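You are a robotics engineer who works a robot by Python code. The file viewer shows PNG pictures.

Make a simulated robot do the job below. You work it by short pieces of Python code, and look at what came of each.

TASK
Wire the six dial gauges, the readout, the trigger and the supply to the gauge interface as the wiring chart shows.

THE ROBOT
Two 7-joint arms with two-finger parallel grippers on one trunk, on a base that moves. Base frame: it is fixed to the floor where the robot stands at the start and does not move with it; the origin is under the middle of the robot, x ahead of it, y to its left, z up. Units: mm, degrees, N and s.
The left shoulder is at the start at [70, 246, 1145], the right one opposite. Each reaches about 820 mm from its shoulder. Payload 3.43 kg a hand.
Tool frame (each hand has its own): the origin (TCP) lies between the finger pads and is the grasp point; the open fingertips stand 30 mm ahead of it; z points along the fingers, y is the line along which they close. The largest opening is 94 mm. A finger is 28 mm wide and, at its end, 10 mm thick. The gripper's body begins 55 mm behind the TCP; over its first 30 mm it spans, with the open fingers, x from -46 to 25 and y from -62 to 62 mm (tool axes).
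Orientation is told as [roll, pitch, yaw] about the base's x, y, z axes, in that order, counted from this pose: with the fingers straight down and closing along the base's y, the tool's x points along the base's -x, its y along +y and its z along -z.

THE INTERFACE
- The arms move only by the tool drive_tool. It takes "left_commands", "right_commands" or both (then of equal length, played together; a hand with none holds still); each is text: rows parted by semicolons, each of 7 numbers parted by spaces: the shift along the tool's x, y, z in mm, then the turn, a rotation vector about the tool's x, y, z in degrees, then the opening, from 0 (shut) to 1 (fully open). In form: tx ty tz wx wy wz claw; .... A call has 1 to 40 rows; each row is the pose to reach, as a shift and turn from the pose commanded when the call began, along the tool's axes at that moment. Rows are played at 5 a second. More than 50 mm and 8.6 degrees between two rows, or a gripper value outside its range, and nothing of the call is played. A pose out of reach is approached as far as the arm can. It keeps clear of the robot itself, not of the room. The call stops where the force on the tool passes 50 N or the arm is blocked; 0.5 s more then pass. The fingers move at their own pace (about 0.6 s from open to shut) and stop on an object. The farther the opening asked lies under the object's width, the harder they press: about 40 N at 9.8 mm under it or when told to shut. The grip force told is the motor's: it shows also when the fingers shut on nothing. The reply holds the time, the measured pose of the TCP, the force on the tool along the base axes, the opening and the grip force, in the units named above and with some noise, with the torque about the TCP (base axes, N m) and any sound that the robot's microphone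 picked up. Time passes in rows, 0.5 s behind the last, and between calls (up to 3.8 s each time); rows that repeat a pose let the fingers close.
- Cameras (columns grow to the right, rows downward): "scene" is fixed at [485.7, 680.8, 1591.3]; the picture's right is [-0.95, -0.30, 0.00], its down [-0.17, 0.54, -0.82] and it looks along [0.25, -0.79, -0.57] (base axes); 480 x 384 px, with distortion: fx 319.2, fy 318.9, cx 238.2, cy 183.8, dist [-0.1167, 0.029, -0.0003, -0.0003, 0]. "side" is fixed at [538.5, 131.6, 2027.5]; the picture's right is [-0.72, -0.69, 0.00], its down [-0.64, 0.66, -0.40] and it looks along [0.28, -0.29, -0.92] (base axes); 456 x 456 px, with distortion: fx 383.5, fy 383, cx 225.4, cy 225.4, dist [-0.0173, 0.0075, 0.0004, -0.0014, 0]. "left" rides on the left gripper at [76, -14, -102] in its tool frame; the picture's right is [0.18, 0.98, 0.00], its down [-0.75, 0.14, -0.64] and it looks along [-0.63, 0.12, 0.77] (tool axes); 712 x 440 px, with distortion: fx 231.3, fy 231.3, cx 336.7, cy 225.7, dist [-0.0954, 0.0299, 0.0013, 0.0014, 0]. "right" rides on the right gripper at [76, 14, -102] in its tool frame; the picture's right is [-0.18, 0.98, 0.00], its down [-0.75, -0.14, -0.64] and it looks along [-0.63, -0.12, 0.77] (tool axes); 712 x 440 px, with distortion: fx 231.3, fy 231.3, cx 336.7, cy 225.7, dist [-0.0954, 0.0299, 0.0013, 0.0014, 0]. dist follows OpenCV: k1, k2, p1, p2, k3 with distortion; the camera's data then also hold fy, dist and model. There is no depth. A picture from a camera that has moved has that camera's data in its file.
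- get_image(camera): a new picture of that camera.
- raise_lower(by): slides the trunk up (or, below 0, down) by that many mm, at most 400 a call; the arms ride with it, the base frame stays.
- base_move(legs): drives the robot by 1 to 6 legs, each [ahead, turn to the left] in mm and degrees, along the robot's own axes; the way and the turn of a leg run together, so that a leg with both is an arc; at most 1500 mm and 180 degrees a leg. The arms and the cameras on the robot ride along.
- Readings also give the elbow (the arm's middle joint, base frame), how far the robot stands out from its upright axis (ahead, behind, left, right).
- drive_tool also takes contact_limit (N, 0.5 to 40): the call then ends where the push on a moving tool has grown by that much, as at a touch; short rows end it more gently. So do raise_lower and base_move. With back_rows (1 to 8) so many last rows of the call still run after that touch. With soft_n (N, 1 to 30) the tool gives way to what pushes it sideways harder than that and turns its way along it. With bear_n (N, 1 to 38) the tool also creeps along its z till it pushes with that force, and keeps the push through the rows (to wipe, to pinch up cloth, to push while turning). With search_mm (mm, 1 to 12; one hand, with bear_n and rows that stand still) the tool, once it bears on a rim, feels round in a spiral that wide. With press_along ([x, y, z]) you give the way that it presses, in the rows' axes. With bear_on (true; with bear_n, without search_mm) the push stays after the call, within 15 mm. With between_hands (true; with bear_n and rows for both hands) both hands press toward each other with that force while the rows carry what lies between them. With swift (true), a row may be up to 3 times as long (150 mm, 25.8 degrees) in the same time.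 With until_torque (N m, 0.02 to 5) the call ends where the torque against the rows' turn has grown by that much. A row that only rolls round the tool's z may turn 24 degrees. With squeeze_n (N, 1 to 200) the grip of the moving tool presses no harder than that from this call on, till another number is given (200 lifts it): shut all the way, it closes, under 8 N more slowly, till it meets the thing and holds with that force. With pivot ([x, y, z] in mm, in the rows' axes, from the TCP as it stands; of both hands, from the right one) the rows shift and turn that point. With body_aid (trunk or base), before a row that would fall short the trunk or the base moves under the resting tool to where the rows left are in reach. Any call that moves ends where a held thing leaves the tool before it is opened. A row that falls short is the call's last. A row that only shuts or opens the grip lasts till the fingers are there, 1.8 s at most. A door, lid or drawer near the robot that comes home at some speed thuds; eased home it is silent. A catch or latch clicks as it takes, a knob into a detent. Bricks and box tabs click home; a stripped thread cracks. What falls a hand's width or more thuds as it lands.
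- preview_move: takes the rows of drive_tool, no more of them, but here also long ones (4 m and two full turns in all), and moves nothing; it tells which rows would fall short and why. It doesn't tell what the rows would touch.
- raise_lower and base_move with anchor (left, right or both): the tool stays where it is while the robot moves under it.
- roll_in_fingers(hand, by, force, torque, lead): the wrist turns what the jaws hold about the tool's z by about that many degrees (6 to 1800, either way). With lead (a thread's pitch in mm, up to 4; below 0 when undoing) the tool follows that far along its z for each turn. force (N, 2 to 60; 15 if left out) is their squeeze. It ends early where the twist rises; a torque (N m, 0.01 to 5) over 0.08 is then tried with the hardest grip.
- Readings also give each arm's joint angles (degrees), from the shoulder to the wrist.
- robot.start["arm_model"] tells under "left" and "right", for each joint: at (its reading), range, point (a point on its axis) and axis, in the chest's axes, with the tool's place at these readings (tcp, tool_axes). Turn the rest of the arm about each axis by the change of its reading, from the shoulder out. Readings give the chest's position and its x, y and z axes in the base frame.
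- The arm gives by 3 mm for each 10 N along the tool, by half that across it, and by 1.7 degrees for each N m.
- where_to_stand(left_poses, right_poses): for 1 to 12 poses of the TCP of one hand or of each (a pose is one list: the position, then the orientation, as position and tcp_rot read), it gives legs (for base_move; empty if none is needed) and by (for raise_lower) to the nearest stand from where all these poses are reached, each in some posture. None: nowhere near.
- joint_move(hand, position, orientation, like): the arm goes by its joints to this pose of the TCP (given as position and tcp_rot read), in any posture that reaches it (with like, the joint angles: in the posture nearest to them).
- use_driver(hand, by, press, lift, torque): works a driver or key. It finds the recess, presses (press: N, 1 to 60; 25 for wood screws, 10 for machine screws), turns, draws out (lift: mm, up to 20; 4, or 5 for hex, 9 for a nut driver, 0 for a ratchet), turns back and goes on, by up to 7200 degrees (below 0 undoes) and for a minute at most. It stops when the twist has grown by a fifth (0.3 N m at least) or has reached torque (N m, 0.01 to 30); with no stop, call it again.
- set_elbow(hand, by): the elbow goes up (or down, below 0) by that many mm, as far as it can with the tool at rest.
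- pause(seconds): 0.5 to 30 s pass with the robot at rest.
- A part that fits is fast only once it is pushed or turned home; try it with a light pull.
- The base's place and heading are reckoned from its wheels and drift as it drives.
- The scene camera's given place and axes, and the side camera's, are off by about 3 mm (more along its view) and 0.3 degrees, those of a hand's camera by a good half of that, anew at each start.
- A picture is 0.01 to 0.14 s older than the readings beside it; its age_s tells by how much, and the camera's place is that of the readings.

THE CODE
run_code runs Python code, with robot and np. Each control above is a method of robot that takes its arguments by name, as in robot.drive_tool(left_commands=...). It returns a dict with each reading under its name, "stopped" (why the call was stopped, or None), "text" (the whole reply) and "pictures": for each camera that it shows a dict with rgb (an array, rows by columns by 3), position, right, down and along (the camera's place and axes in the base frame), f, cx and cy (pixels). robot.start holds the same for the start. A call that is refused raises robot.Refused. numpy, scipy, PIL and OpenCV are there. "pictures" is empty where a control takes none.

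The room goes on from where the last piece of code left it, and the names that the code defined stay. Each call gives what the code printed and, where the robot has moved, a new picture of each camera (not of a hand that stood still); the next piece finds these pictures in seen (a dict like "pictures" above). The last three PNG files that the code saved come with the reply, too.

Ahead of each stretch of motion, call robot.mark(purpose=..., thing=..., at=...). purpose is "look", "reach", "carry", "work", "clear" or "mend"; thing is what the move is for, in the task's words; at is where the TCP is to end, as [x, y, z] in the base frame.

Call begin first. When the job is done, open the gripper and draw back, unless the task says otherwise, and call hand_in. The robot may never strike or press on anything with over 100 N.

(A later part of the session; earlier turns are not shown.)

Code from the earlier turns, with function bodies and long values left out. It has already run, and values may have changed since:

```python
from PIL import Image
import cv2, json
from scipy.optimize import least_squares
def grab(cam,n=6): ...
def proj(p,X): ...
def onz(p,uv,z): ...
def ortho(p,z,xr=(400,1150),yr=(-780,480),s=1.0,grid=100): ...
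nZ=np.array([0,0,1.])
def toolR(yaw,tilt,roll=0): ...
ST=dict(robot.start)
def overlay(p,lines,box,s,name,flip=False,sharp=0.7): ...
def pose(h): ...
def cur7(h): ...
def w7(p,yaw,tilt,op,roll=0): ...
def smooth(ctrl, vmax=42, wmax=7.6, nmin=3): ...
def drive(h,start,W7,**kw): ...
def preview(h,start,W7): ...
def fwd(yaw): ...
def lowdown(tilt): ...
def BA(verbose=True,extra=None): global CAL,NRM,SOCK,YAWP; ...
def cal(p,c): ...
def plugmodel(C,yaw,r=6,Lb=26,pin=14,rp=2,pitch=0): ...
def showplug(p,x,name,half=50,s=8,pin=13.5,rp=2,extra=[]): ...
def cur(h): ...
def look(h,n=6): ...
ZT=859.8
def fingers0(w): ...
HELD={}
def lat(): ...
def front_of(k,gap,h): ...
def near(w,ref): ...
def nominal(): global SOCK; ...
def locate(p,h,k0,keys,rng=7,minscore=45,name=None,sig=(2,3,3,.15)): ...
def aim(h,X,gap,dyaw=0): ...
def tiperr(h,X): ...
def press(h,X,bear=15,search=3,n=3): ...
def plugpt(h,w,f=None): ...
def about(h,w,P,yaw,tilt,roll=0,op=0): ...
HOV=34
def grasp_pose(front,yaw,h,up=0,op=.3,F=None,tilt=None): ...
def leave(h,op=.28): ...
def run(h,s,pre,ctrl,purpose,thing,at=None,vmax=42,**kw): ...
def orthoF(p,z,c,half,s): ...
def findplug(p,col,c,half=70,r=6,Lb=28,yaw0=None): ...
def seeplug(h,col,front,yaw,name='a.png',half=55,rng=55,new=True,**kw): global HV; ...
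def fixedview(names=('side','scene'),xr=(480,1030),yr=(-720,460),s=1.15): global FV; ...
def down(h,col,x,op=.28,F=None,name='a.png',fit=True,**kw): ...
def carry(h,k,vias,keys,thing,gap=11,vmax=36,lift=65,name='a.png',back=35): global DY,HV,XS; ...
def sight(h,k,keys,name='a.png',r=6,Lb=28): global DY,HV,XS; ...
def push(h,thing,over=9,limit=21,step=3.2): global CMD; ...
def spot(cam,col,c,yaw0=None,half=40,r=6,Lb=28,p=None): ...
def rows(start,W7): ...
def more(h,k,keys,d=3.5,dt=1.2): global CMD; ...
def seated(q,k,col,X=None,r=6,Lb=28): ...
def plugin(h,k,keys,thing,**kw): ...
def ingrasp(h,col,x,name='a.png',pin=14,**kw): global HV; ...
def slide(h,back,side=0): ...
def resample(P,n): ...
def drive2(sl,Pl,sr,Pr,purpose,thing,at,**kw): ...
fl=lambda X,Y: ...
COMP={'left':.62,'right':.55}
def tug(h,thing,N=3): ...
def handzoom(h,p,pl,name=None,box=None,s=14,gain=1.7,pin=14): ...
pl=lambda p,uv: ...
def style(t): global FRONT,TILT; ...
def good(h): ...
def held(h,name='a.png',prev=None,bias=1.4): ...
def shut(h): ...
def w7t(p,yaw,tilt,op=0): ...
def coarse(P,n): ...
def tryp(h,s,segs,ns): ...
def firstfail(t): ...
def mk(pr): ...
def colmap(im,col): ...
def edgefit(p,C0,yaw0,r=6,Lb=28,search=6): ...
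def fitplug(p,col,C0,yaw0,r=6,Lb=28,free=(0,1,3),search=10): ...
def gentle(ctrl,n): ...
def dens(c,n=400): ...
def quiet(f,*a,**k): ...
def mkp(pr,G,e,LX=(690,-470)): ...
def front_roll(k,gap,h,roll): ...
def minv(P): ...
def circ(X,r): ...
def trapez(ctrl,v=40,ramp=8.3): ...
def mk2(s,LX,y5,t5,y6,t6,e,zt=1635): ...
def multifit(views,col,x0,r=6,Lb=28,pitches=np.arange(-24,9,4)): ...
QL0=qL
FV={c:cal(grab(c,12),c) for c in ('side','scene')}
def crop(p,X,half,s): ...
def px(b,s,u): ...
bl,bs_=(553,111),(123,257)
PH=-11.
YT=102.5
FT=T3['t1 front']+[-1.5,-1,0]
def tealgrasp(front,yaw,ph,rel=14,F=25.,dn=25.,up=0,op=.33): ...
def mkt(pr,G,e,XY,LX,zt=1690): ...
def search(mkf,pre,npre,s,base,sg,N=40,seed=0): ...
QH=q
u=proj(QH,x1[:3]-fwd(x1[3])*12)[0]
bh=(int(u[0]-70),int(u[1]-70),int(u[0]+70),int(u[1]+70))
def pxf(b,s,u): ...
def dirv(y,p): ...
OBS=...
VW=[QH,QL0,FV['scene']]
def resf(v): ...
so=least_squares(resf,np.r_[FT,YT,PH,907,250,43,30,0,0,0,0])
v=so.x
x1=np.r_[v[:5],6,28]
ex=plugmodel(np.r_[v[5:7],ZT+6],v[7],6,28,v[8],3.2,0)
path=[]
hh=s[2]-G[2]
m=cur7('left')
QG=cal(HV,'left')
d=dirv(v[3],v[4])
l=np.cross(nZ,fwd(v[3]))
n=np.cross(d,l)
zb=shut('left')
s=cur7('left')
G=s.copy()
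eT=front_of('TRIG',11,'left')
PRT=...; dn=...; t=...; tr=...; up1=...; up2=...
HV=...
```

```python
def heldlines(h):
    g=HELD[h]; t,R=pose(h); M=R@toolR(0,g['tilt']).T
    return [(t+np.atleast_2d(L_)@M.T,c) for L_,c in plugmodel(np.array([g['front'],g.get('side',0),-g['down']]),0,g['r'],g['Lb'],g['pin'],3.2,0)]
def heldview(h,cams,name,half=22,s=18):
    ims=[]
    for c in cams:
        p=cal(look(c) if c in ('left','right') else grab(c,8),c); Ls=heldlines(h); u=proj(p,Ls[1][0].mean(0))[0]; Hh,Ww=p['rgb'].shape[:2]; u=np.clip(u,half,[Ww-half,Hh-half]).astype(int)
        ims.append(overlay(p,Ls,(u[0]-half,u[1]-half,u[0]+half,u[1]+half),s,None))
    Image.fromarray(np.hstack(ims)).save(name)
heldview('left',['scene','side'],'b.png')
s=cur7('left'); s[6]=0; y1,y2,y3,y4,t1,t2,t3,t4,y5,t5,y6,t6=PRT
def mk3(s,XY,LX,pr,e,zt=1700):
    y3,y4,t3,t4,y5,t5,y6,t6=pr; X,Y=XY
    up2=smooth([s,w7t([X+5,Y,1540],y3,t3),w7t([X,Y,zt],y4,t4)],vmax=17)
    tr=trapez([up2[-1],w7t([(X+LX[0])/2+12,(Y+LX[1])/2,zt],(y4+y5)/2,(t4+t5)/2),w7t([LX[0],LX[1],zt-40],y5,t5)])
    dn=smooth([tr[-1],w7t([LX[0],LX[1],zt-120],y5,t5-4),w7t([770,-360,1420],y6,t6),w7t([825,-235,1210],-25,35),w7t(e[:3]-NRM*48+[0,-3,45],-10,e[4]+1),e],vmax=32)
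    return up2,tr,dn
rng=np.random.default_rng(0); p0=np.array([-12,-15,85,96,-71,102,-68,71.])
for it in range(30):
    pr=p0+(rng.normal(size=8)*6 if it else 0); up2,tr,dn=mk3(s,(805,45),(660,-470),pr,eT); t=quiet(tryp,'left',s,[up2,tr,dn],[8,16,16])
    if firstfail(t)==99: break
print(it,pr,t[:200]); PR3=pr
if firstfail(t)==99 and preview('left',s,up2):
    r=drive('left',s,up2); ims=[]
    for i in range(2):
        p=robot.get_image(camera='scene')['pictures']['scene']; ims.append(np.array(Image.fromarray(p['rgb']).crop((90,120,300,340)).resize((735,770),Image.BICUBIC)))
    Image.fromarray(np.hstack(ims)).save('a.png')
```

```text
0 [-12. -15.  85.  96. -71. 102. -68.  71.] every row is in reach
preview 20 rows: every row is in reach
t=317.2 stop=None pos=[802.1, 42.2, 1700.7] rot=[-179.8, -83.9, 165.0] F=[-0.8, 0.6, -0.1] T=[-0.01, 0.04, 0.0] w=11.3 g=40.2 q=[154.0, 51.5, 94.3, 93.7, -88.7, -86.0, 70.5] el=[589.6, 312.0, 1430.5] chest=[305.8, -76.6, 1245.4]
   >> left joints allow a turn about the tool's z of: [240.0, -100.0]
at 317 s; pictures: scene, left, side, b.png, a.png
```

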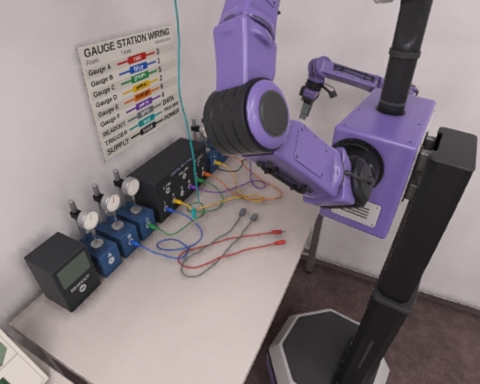

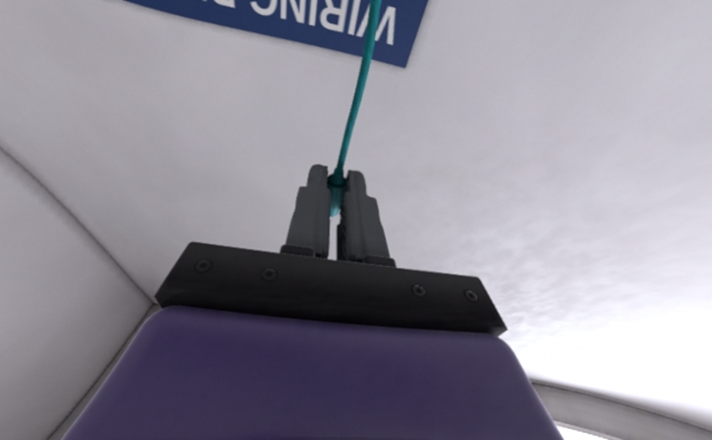

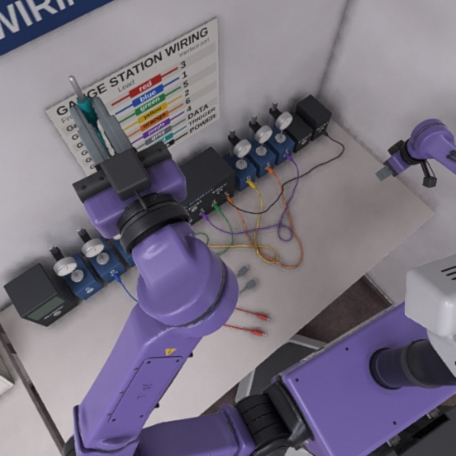

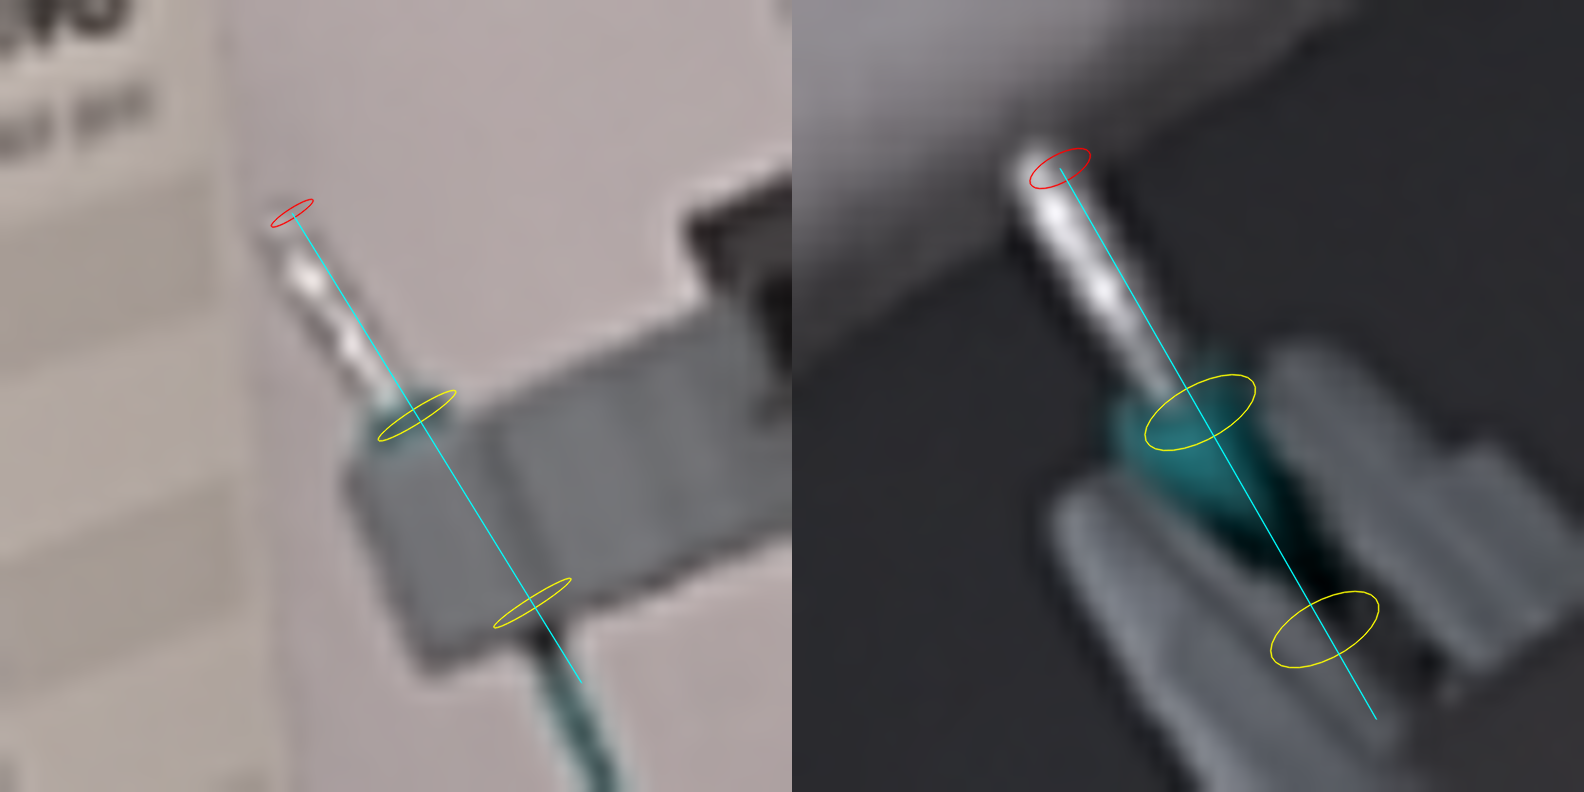

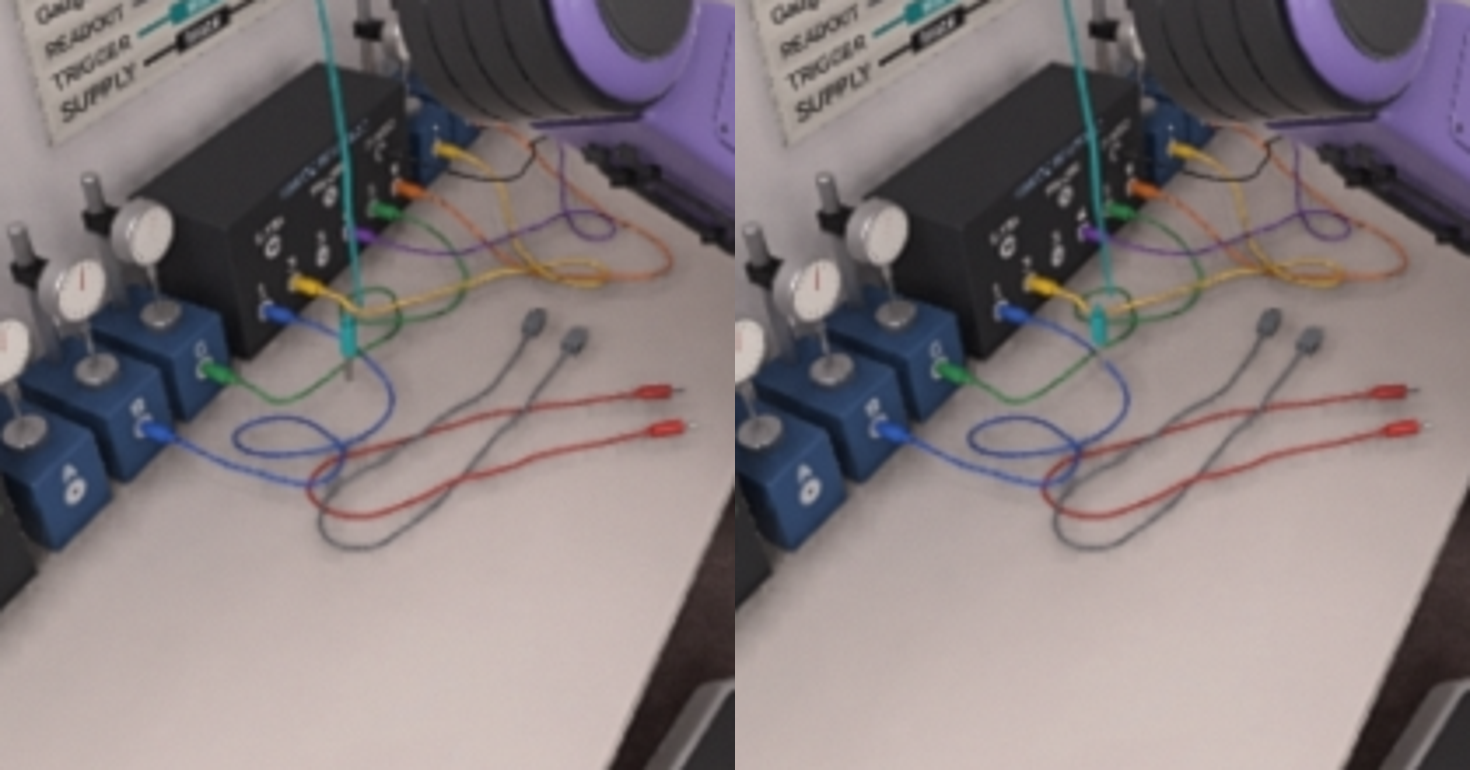

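```python
s=cur7('left'); s[6]=0; y3,y4,t3,t4,y5,t5,y6,t6=PR3
tr=trapez([s,w7t([(s[0]+660)/2+12,(s[1]-470)/2,1700],(y4+y5)/2,(t4+t5)/2),w7t([660,-470,1660],y5,t5)])
if preview('left',s,tr):
    r=drive('left',s,tr); ims=[]
    for i in range(8):
        p=robot.get_image(camera='right')['pictures']['right']; ims.append(p['rgb'][0:220,340:680])
    Image.fromarray(np.vstack([np.hstack(ims[:4]),np.hstack(ims[4:])])).save('a.png')
```

```text
preview 22 rows: every row is in reach
t=325.9 stop=None pos=[660.7, -470.2, 1660.0] rot=[180.0, -78.1, 109.0] F=[0.5, 0.8, 0.3] T=[0.02, 0.0, 0.0] w=11.3 g=39.7 q=[137.7, -12.6, 100.9, 48.7, -101.5, -29.6, 58.2] el=[594.2, -1.4, 1451.7] chest=[305.8, -77.0, 1245.2]
   >> left joints allow a turn about the tool's z of: [230.0, -120.0]
at 326 s; pictures: scene, left, side, a.png
```

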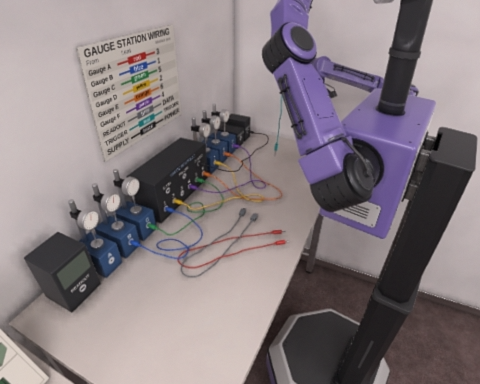

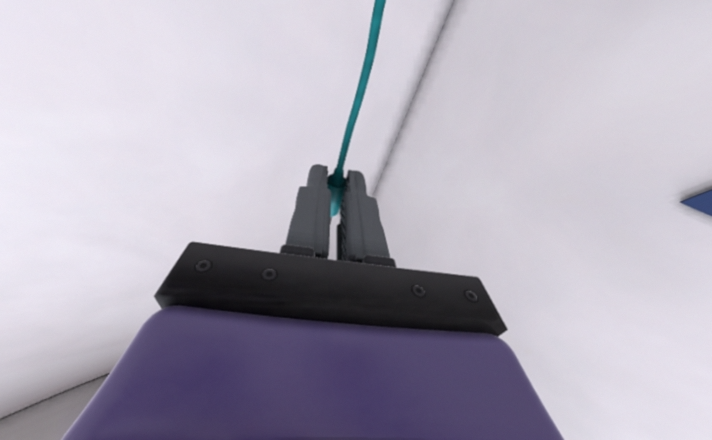

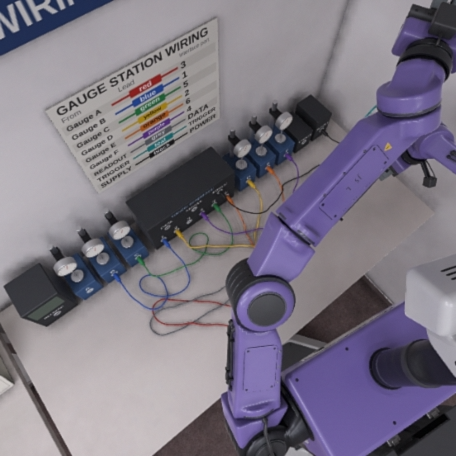

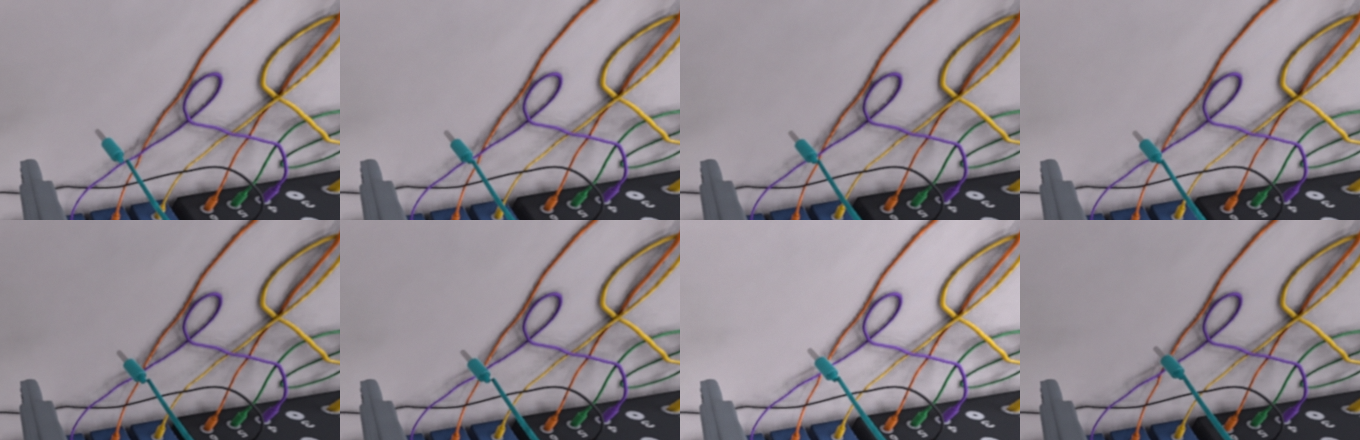

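```python
def track(n=60):
    out=[]
    for i in range(n):
        rr=robot.get_image(camera='right'); p=rr['pictures']['right']; M=colmap(p['rgb'],'teal'); M=cv2.GaussianBlur(M,(0,0),4); M[230:]=0; i_,j_=np.unravel_index(M.argmax(),M.shape)
        out.append(onz(cal(p,'right'),np.array([j_,i_],float),955)[:2])
    return np.array(out)
TK=track(70); print(np.round(TK[::4]).T); print(TK.min(0),TK.max(0))
```

```text
[[ 666.  675.  694.  886.  707.  689.  670.  667.  679.  698.  708.  703.  680.  668.  670.  686.  704.  709.]
 [-502. -511. -494. -373. -456. -464. -490. -504. -506. -489. -469. -459. -474. -494. -503. -498. -480. -466.]]
[ 666.07 -510.88] [ 885.89 -372.89]
at 334 s; pictures: none, as the robot has not moved
```

```python
s=cur7('left'); s[6]=0; eT=front_of('TRIG',11,'left')
dn=smooth([s,w7t([662,-468,1570],y5,t5-4),w7t([755,-345,1420],y6,t6),w7t([815,-225,1220],-25,35),w7t(eT[:3]-NRM*45+[0,-3,50],-10,eT[4]+1),eT],vmax=32)
if preview('left',s,dn):
    r=drive('left',s,dn); print(cur7('left')-eT)
    if not r['stopped']:
        sight('left','TRIG',['2','3','4','5','6','TRIG','DATA','1','PWR']); held('left','c.png',prev=zb,bias=.4)
        Image.fromarray(HV['rgb']).resize((1424,880),Image.BICUBIC).save('a.png')
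```

```text
preview 29 rows: every row is in reach
t=342.6 stop=None pos=[893.8, -162.8, 986.3] rot=[0.1, -12.3, -8.3] F=[0.6, 0.4, 0.4] T=[-0.01, 0.0, 0.01] w=11.3 g=40.1 q=[106.4, 18.5, 55.0, 82.0, -62.0, -69.5, 88.0] el=[729.7, 119.6, 1308.9] chest=[305.8, -76.7, 1245.2]
   >> left joints allow a turn about the tool's z of: [260.0, -130.0]
[-1.68  2.08 -2.62 -0.3   0.2   0.1   0.  ]
locate TRIG from ['2', '6', 'DATA', '1'] du dv dz dyaw [-0.56  0.31 -0.99 -0.06] sd [0.28 0.2  0.28 0.11] res px [ 0.08 -0.09  0.03  0.06 -0.19  0.22  0.08 -0.23]
tip in/left/up [-12.31   1.28  -1.44]
at 343 s; pictures: scene, left, side, b.png, c.png, a.png
```

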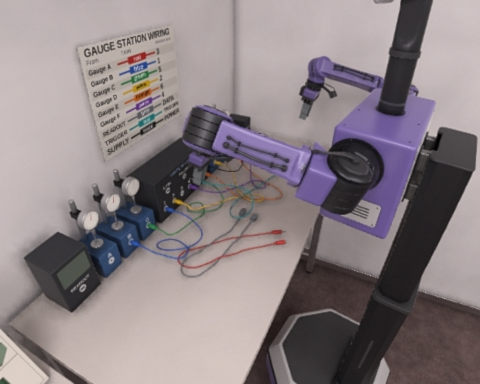

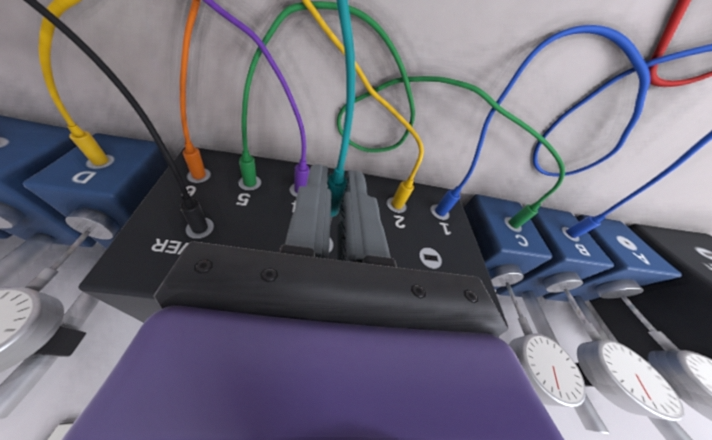

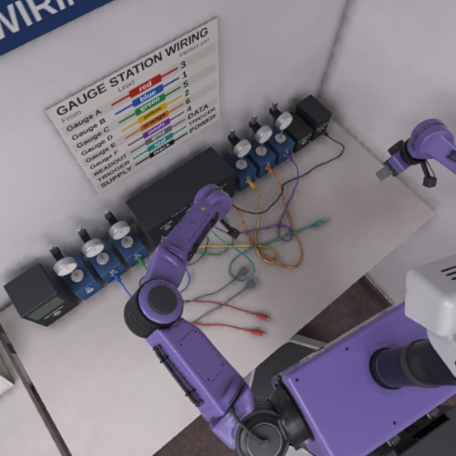

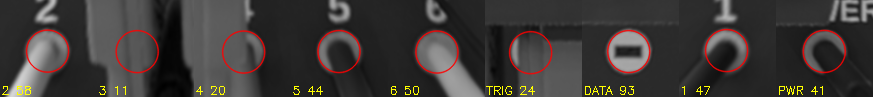

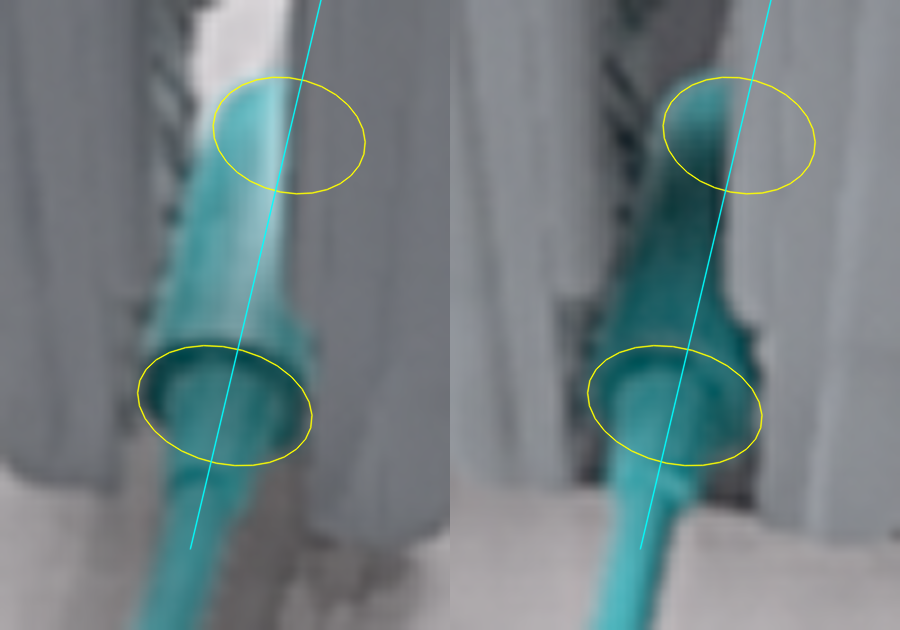

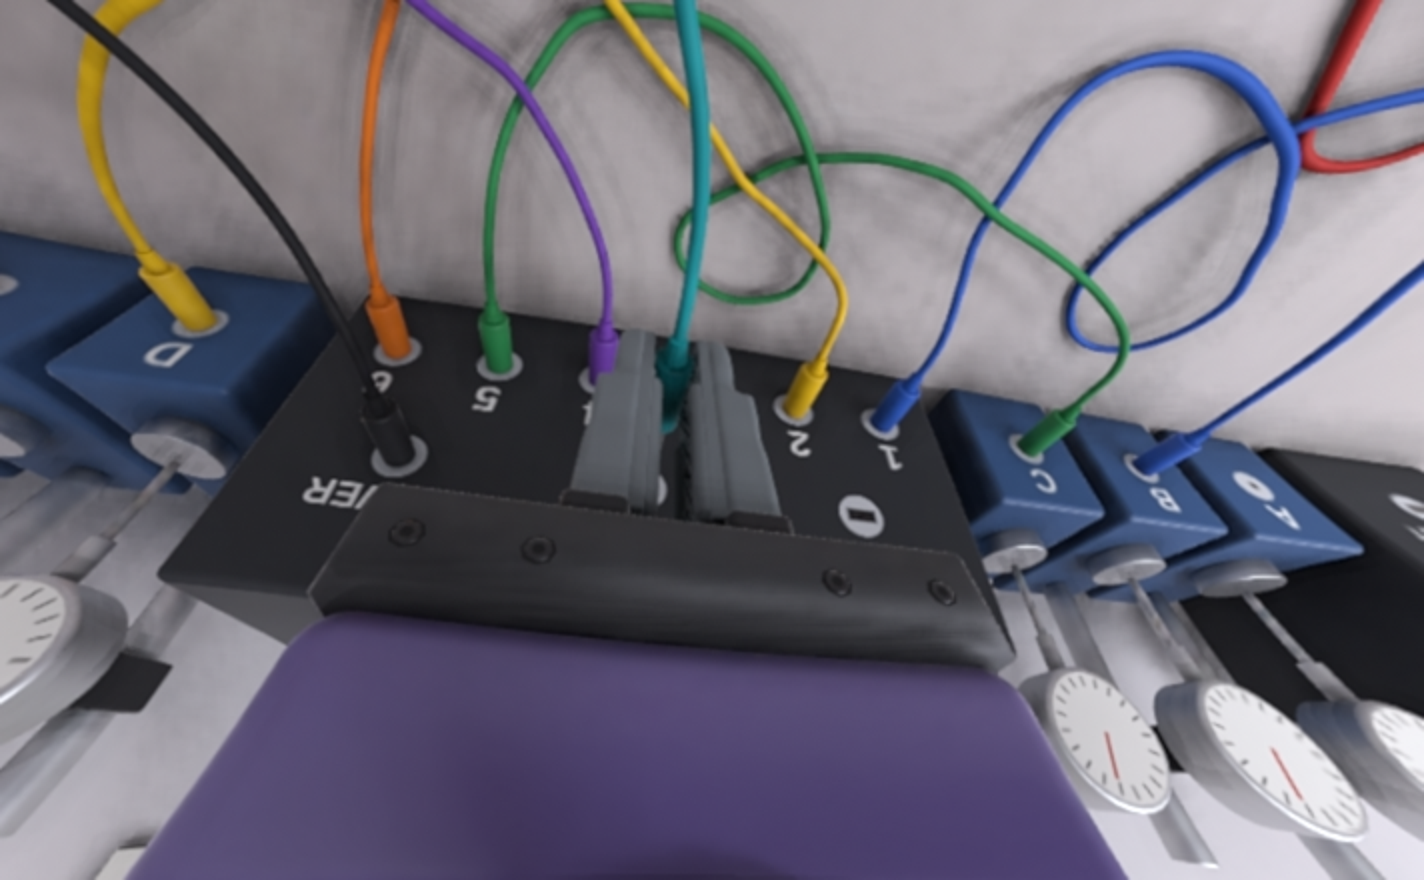

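```python
f=plugin('left','TRIG',['1','2','5','6','DATA','PWR'],'teal lead plug in the TRIGGER port',over=8)
```

```text
t=346.3 stop=None pos=[937.9, -171.4, 988.3] rot=[0.3, -11.6, -7.5] F=[-17.7, 9.3, -4.0] T=[0.17, 0.41, 0.21] w=11.3 g=40.2 q=[101.4, 13.9, 57.5, 66.5, -56.9, -73.4, 79.5] el=[728.1, 97.8, 1284.0] chest=[302.4, -75.1, 1245.2]
   >> left joints allow a turn about the tool's z of: [250.0, -130.0] | heard: snap
tip in/left/up [32.26 -0.25 -0.09] mean F [-16.92, 8.14, -3.27]
locate TRIG from ['1', '2', '5', '6', 'DATA'] du dv dz dyaw [ 1.37 -0.16 -1.13  0.12] sd [0.18 0.14 0.23 0.08] res px [ 0.09 -0.08  0.13 -0.01  0.01 -0.13  0.01 -0.02 -0.25  0.25]
tip in/left/up [30.33  0.22  0.04]
t=347.2 stop=None pos=[938.1, -170.3, 988.3] rot=[-0.2, -12.4, -7.9] F=[8.0, -1.5, -2.6] T=[-0.03, -0.14, 0.01] w=11.3 g=40.1 q=[102.9, 15.4, 56.7, 70.2, -58.6, -71.2, 80.6] el=[730.7, 106.1, 1294.0] chest=[309.1, -75.8, 1244.9]
   >> left joints allow a turn about the tool's z of: [260.0, -130.0]
PULL N 7.4 [ 7.37 -0.68 -1.72] depth 30.33 -> [30.72  0.66  0.79]
at 347 s; pictures: scene, left, side, b.png, a.png
```

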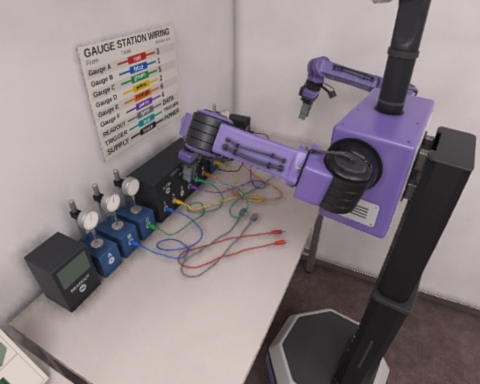

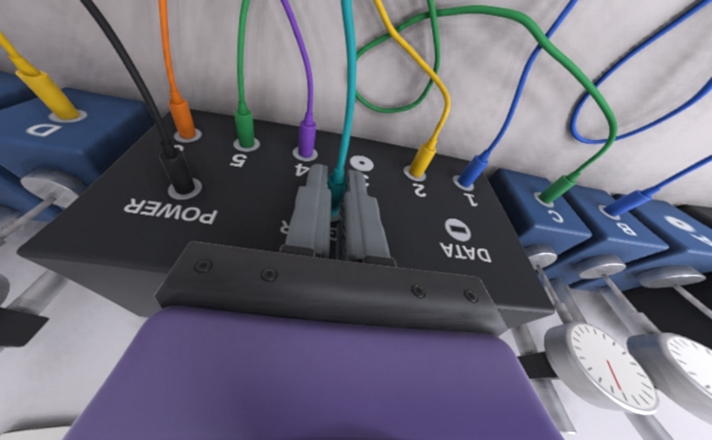

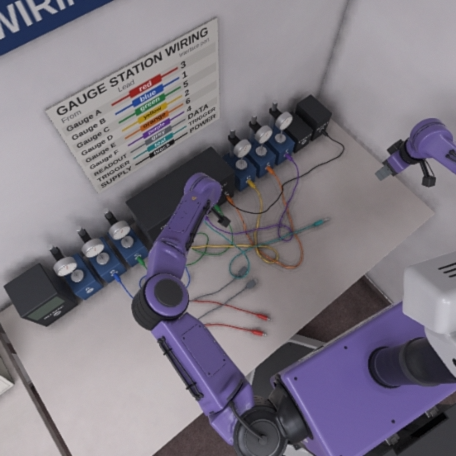

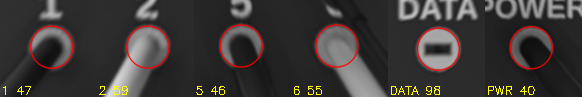

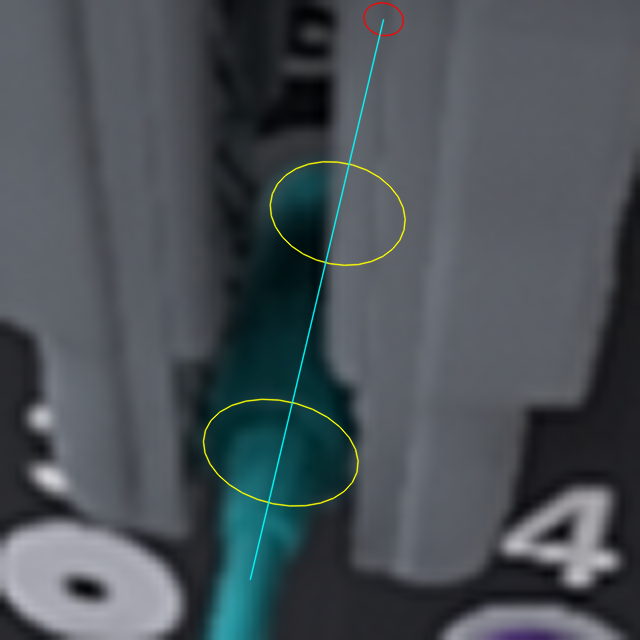

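```python
HR=look('right'); qR=cal(HR,'right')
im=fixedview(xr=(520,1000),yr=(-580,320),s=1.55); im.save('b.png')
xs=spot('side','teal',(665,-470),None,35,p=FV['side'])
xa=spot('right','teal',xs[:2],xs[3],25,p=qR); showplug(qR,xa,'a.png',45,10,pin=30,rp=3.2)
print(COMP)
```

```text
side teal score 265 [ 677.29 -431.99  865.8    70.39]
right teal score 244 [ 672.29 -436.02  865.8    68.81]
{'left': 0.62, 'right': 0.55}
at 347 s; pictures: b.png, a.png
```

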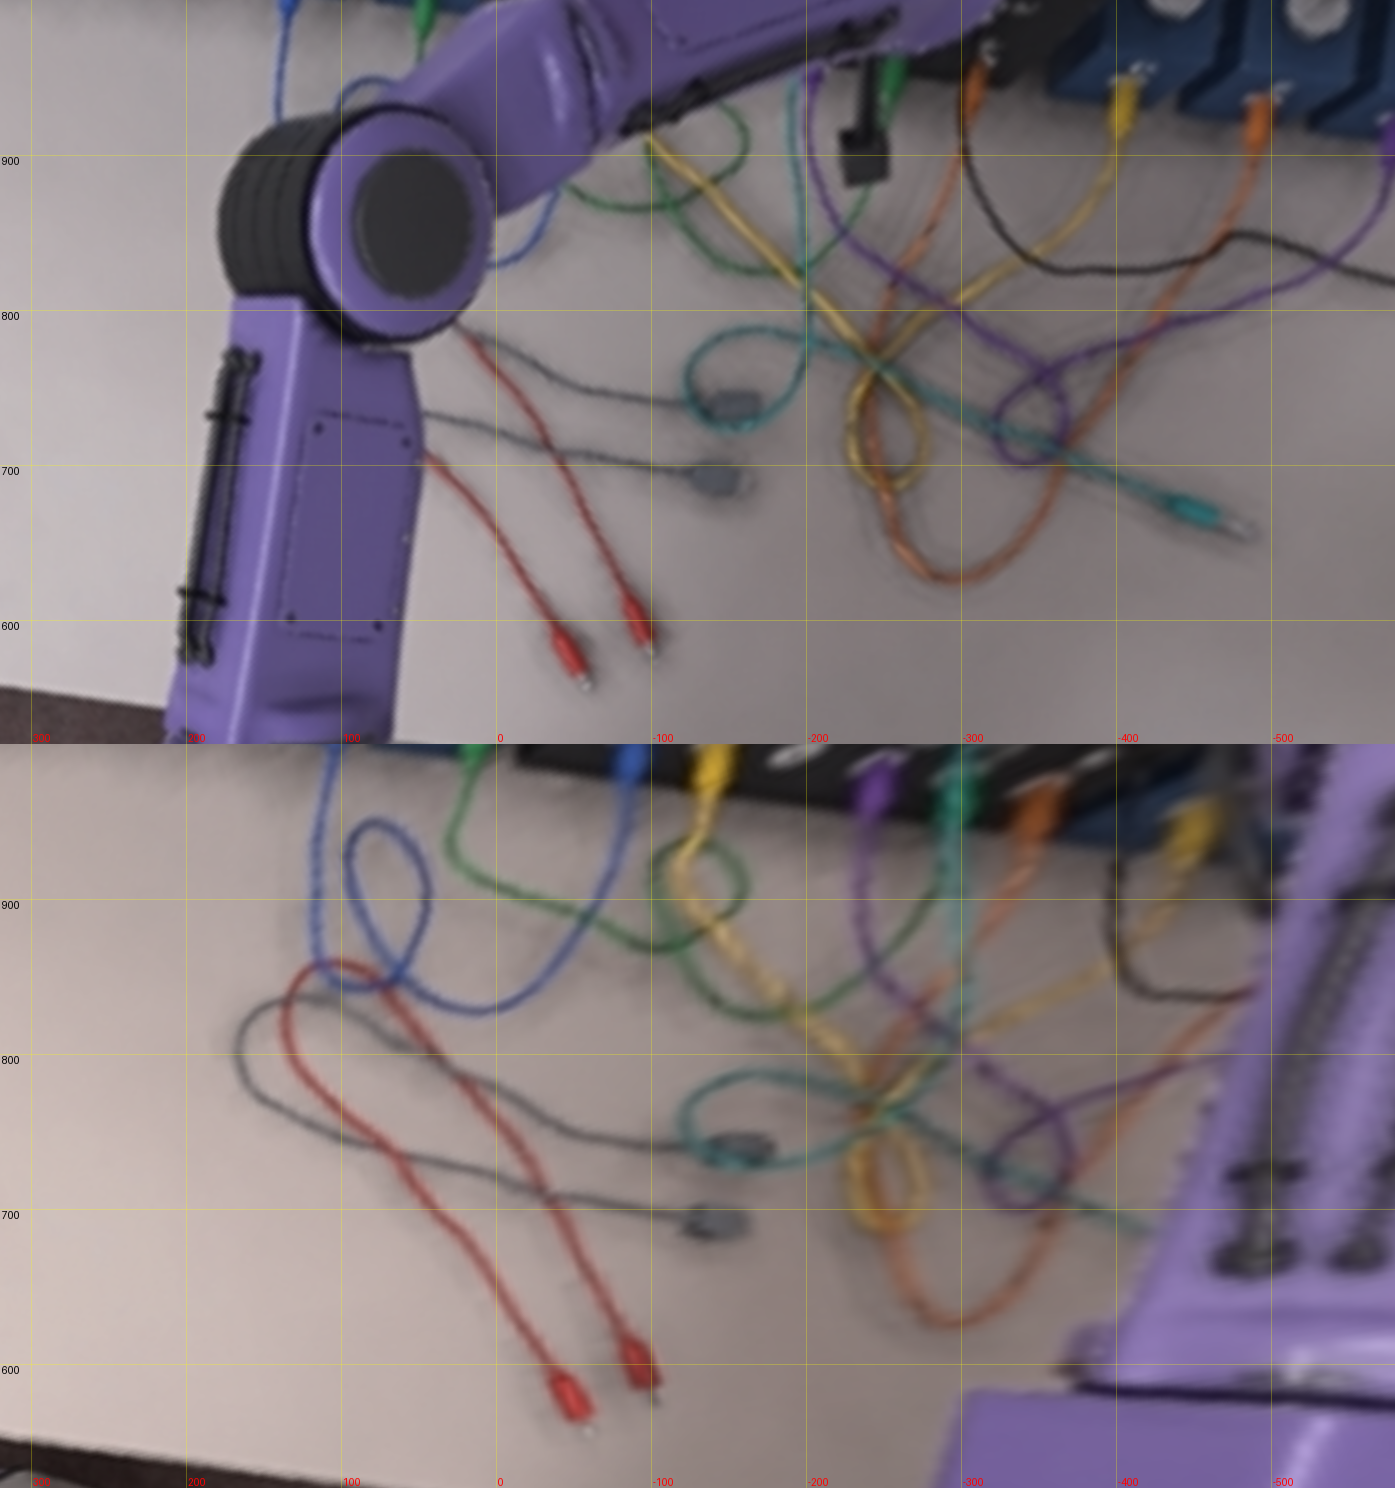

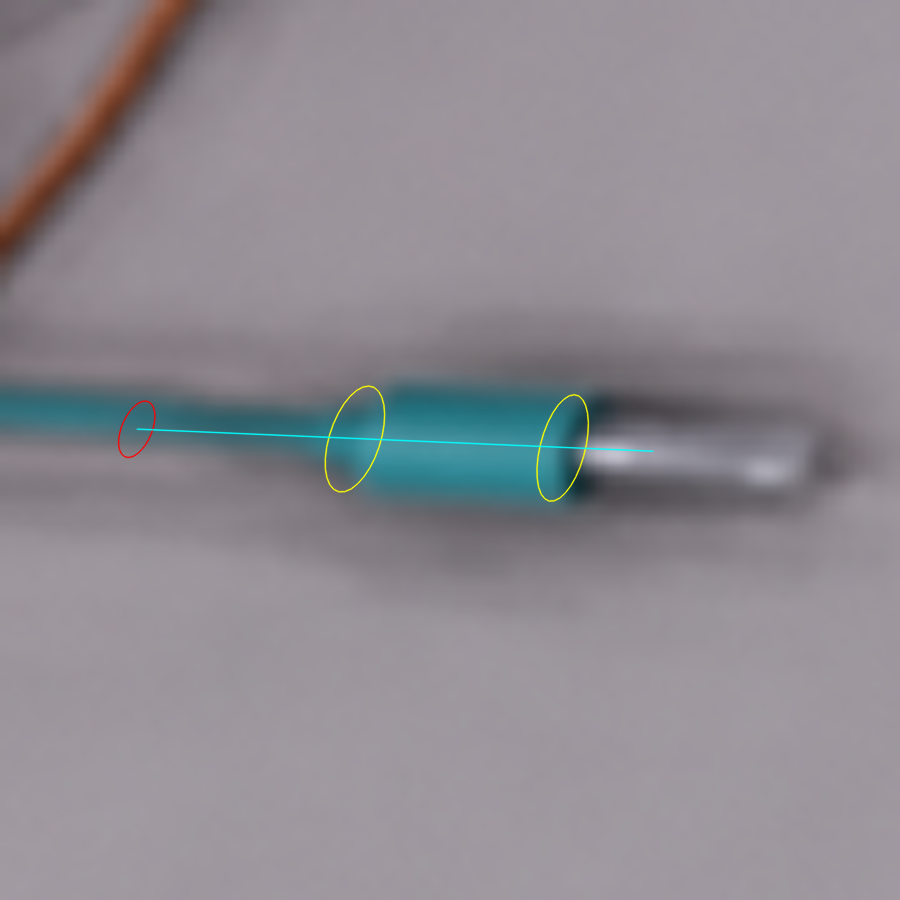

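```python
xa=fitplug(qR,'teal',np.r_[xa[:2]-fwd(xa[3])[:2]*30,ZT+6],xa[3]-180,search=2.5,Lb=28); print(xa); QP=qR
style(12); sr=cur7('right'); s,o,u=leave('left')
gr=grasp_pose(xa[:2],xa[3],'right',HOV,.33); Gr=grasp_pose(xa[:2],xa[3],'right',0,.33)
PR_=smooth([sr,w7t([645,-530,1060],-50,12,.33),w7t([672,-450,985],-100,12,.33),gr])
HELD['right']=dict(front=23,pin=30,down=lowdown(12)-6,tilt=12,r=6,Lb=28); eF=front_of('T',11,'right')
CF=smooth([Gr,w7t(Gr[:3]+[0,0,70],xa[3],12),w7t([730,-570,985],-50,12),w7t(eF[:3]-NRM*35+[0,0,10],YAWP,12),eF])
t=tryp('right',sr,[PR_,[gr,Gr],CF,[eF,front_of('T',-45,'right')]],[16,1,16,1])
mid=w7t([790,-70,1075],-35,4,.4)
Pl=np.array([o,o]+list(smooth([o,u,w7t([860,-130,1075],-18,8,.33),mid],vmax=16))); print(len(Pl),len(PR_))
if firstfail(t)==99:
    r=drive2(s,Pl,sr,PR_,'reach','teal lead, loose plug (left hand on its way to the grey lead)',Gr[:3])
    x=seeplug('right','teal',xa[:2],xa[3],rng=20); q=cal(HV,'right'); showplug(q,x,'a.png',55,8,pin=28,rp=3.2)
    HL=look('left'); qL=cal(HL,'left'); ortho(qL,ZT+6,(660,900),(-220,200),3.4,0).save('b.png')
```

```text
[ 661.32 -463.28  865.8  -112.46    0.      6.     28.  ]
[15, 16, 32, 33] right hand would fall short: row 33 (row 33: the arm is stretched; short by 8.0 mm and 0.0 degrees; the last pose is in reach with the trunk moved by -50.0 mm; with body_aid the robot looks for a place from which the rows are in reach)
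18 16
at 347 s; pictures: scene, side
```

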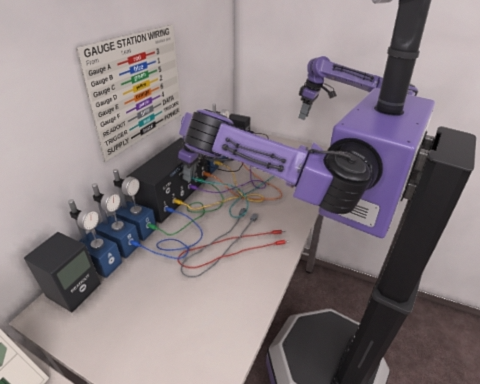

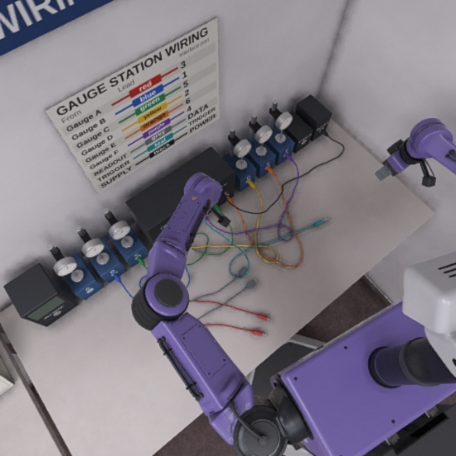

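```python
TILT,FRONT=16,24.3; RL=-10
gr=grasp_pose(xa[:2],xa[3],'right',HOV,.33); Gr=grasp_pose(xa[:2],xa[3],'right',0,.33)
PR_=smooth([sr,w7t([645,-530,1060],-50,14,.33),w7t([672,-450,985],-100,16,.33),gr])
HELD['right']=dict(front=24.3,pin=30,down=lowdown(16)-6,tilt=16,r=6,Lb=28); eF=front_roll('T',11,'right',RL)
CF=smooth([Gr,w7t(Gr[:3]+[0,0,70],xa[3],16),w7t([730,-570,985],-50,16),w7(eF[:3]-NRM*35+[0,0,10],YAWP,16,0,RL),eF])
t=tryp('right',sr,[PR_,[gr,Gr],CF,[eF,front_roll('T',-50,'right',RL)]],[16,1,16,1])
if firstfail(t)==99:
    r=drive2(s,Pl,sr,PR_,'reach','teal lead, loose plug (left hand on its way to the grey lead)',Gr[:3])
    x=seeplug('right','teal',xa[:2],xa[3],rng=20); q=cal(HV,'right'); showplug(q,x,'a.png',55,8,pin=28,rp=3.2)
    HL=look('left'); qL=cal(HL,'left'); ortho(qL,ZT+6,(660,900),(-220,200),3.4,0).save('b.png')
```

```text
[15, 16, 32, 33] every row is in reach
preview 18 every row is in reach
t=351.9 stop=None pos=[785.4, -69.8, 1077.2] rot=[-0.1, -3.9, -34.9] F=[-0.7, -0.5, -0.2] T=[0.01, -0.02, -0.06] w=37.5 g=0.1 q=[122.5, 43.2, 58.1, 115.1, -50.6, -83.6, 69.8] el=[692.1, 246.6, 1355.7] chest=[306.0, -76.0, 1245.0]
   >> left joints allow a turn about the tool's z of: [280.0, -180.0] | right joints allow a turn about the tool's z of: [50.0, -360.0]
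t=351.9 stop=None pos=[667.7, -440.8, 927.4] rot=[0.4, -16.0, -112.4] F=[0.6, 0.2, -0.1] T=[-0.02, 0.0, -0.06] w=30.8 g=0.0 q=[123.5, 21.0, 23.7, 108.4, -57.7, -58.1, 172.3] el=[504.5, -496.7, 1373.9] chest=[306.0, -76.0, 1245.0]
   >> left joints allow a turn about the tool's z of: [280.0, -180.0] | right joints allow a turn about the tool's z of: [50.0, -360.0]
plug [ 660.5  -464.68  865.8  -112.5     0.      6.     28.  ]
at 352 s; pictures: scene, right, left, side, a.png, b.png
```

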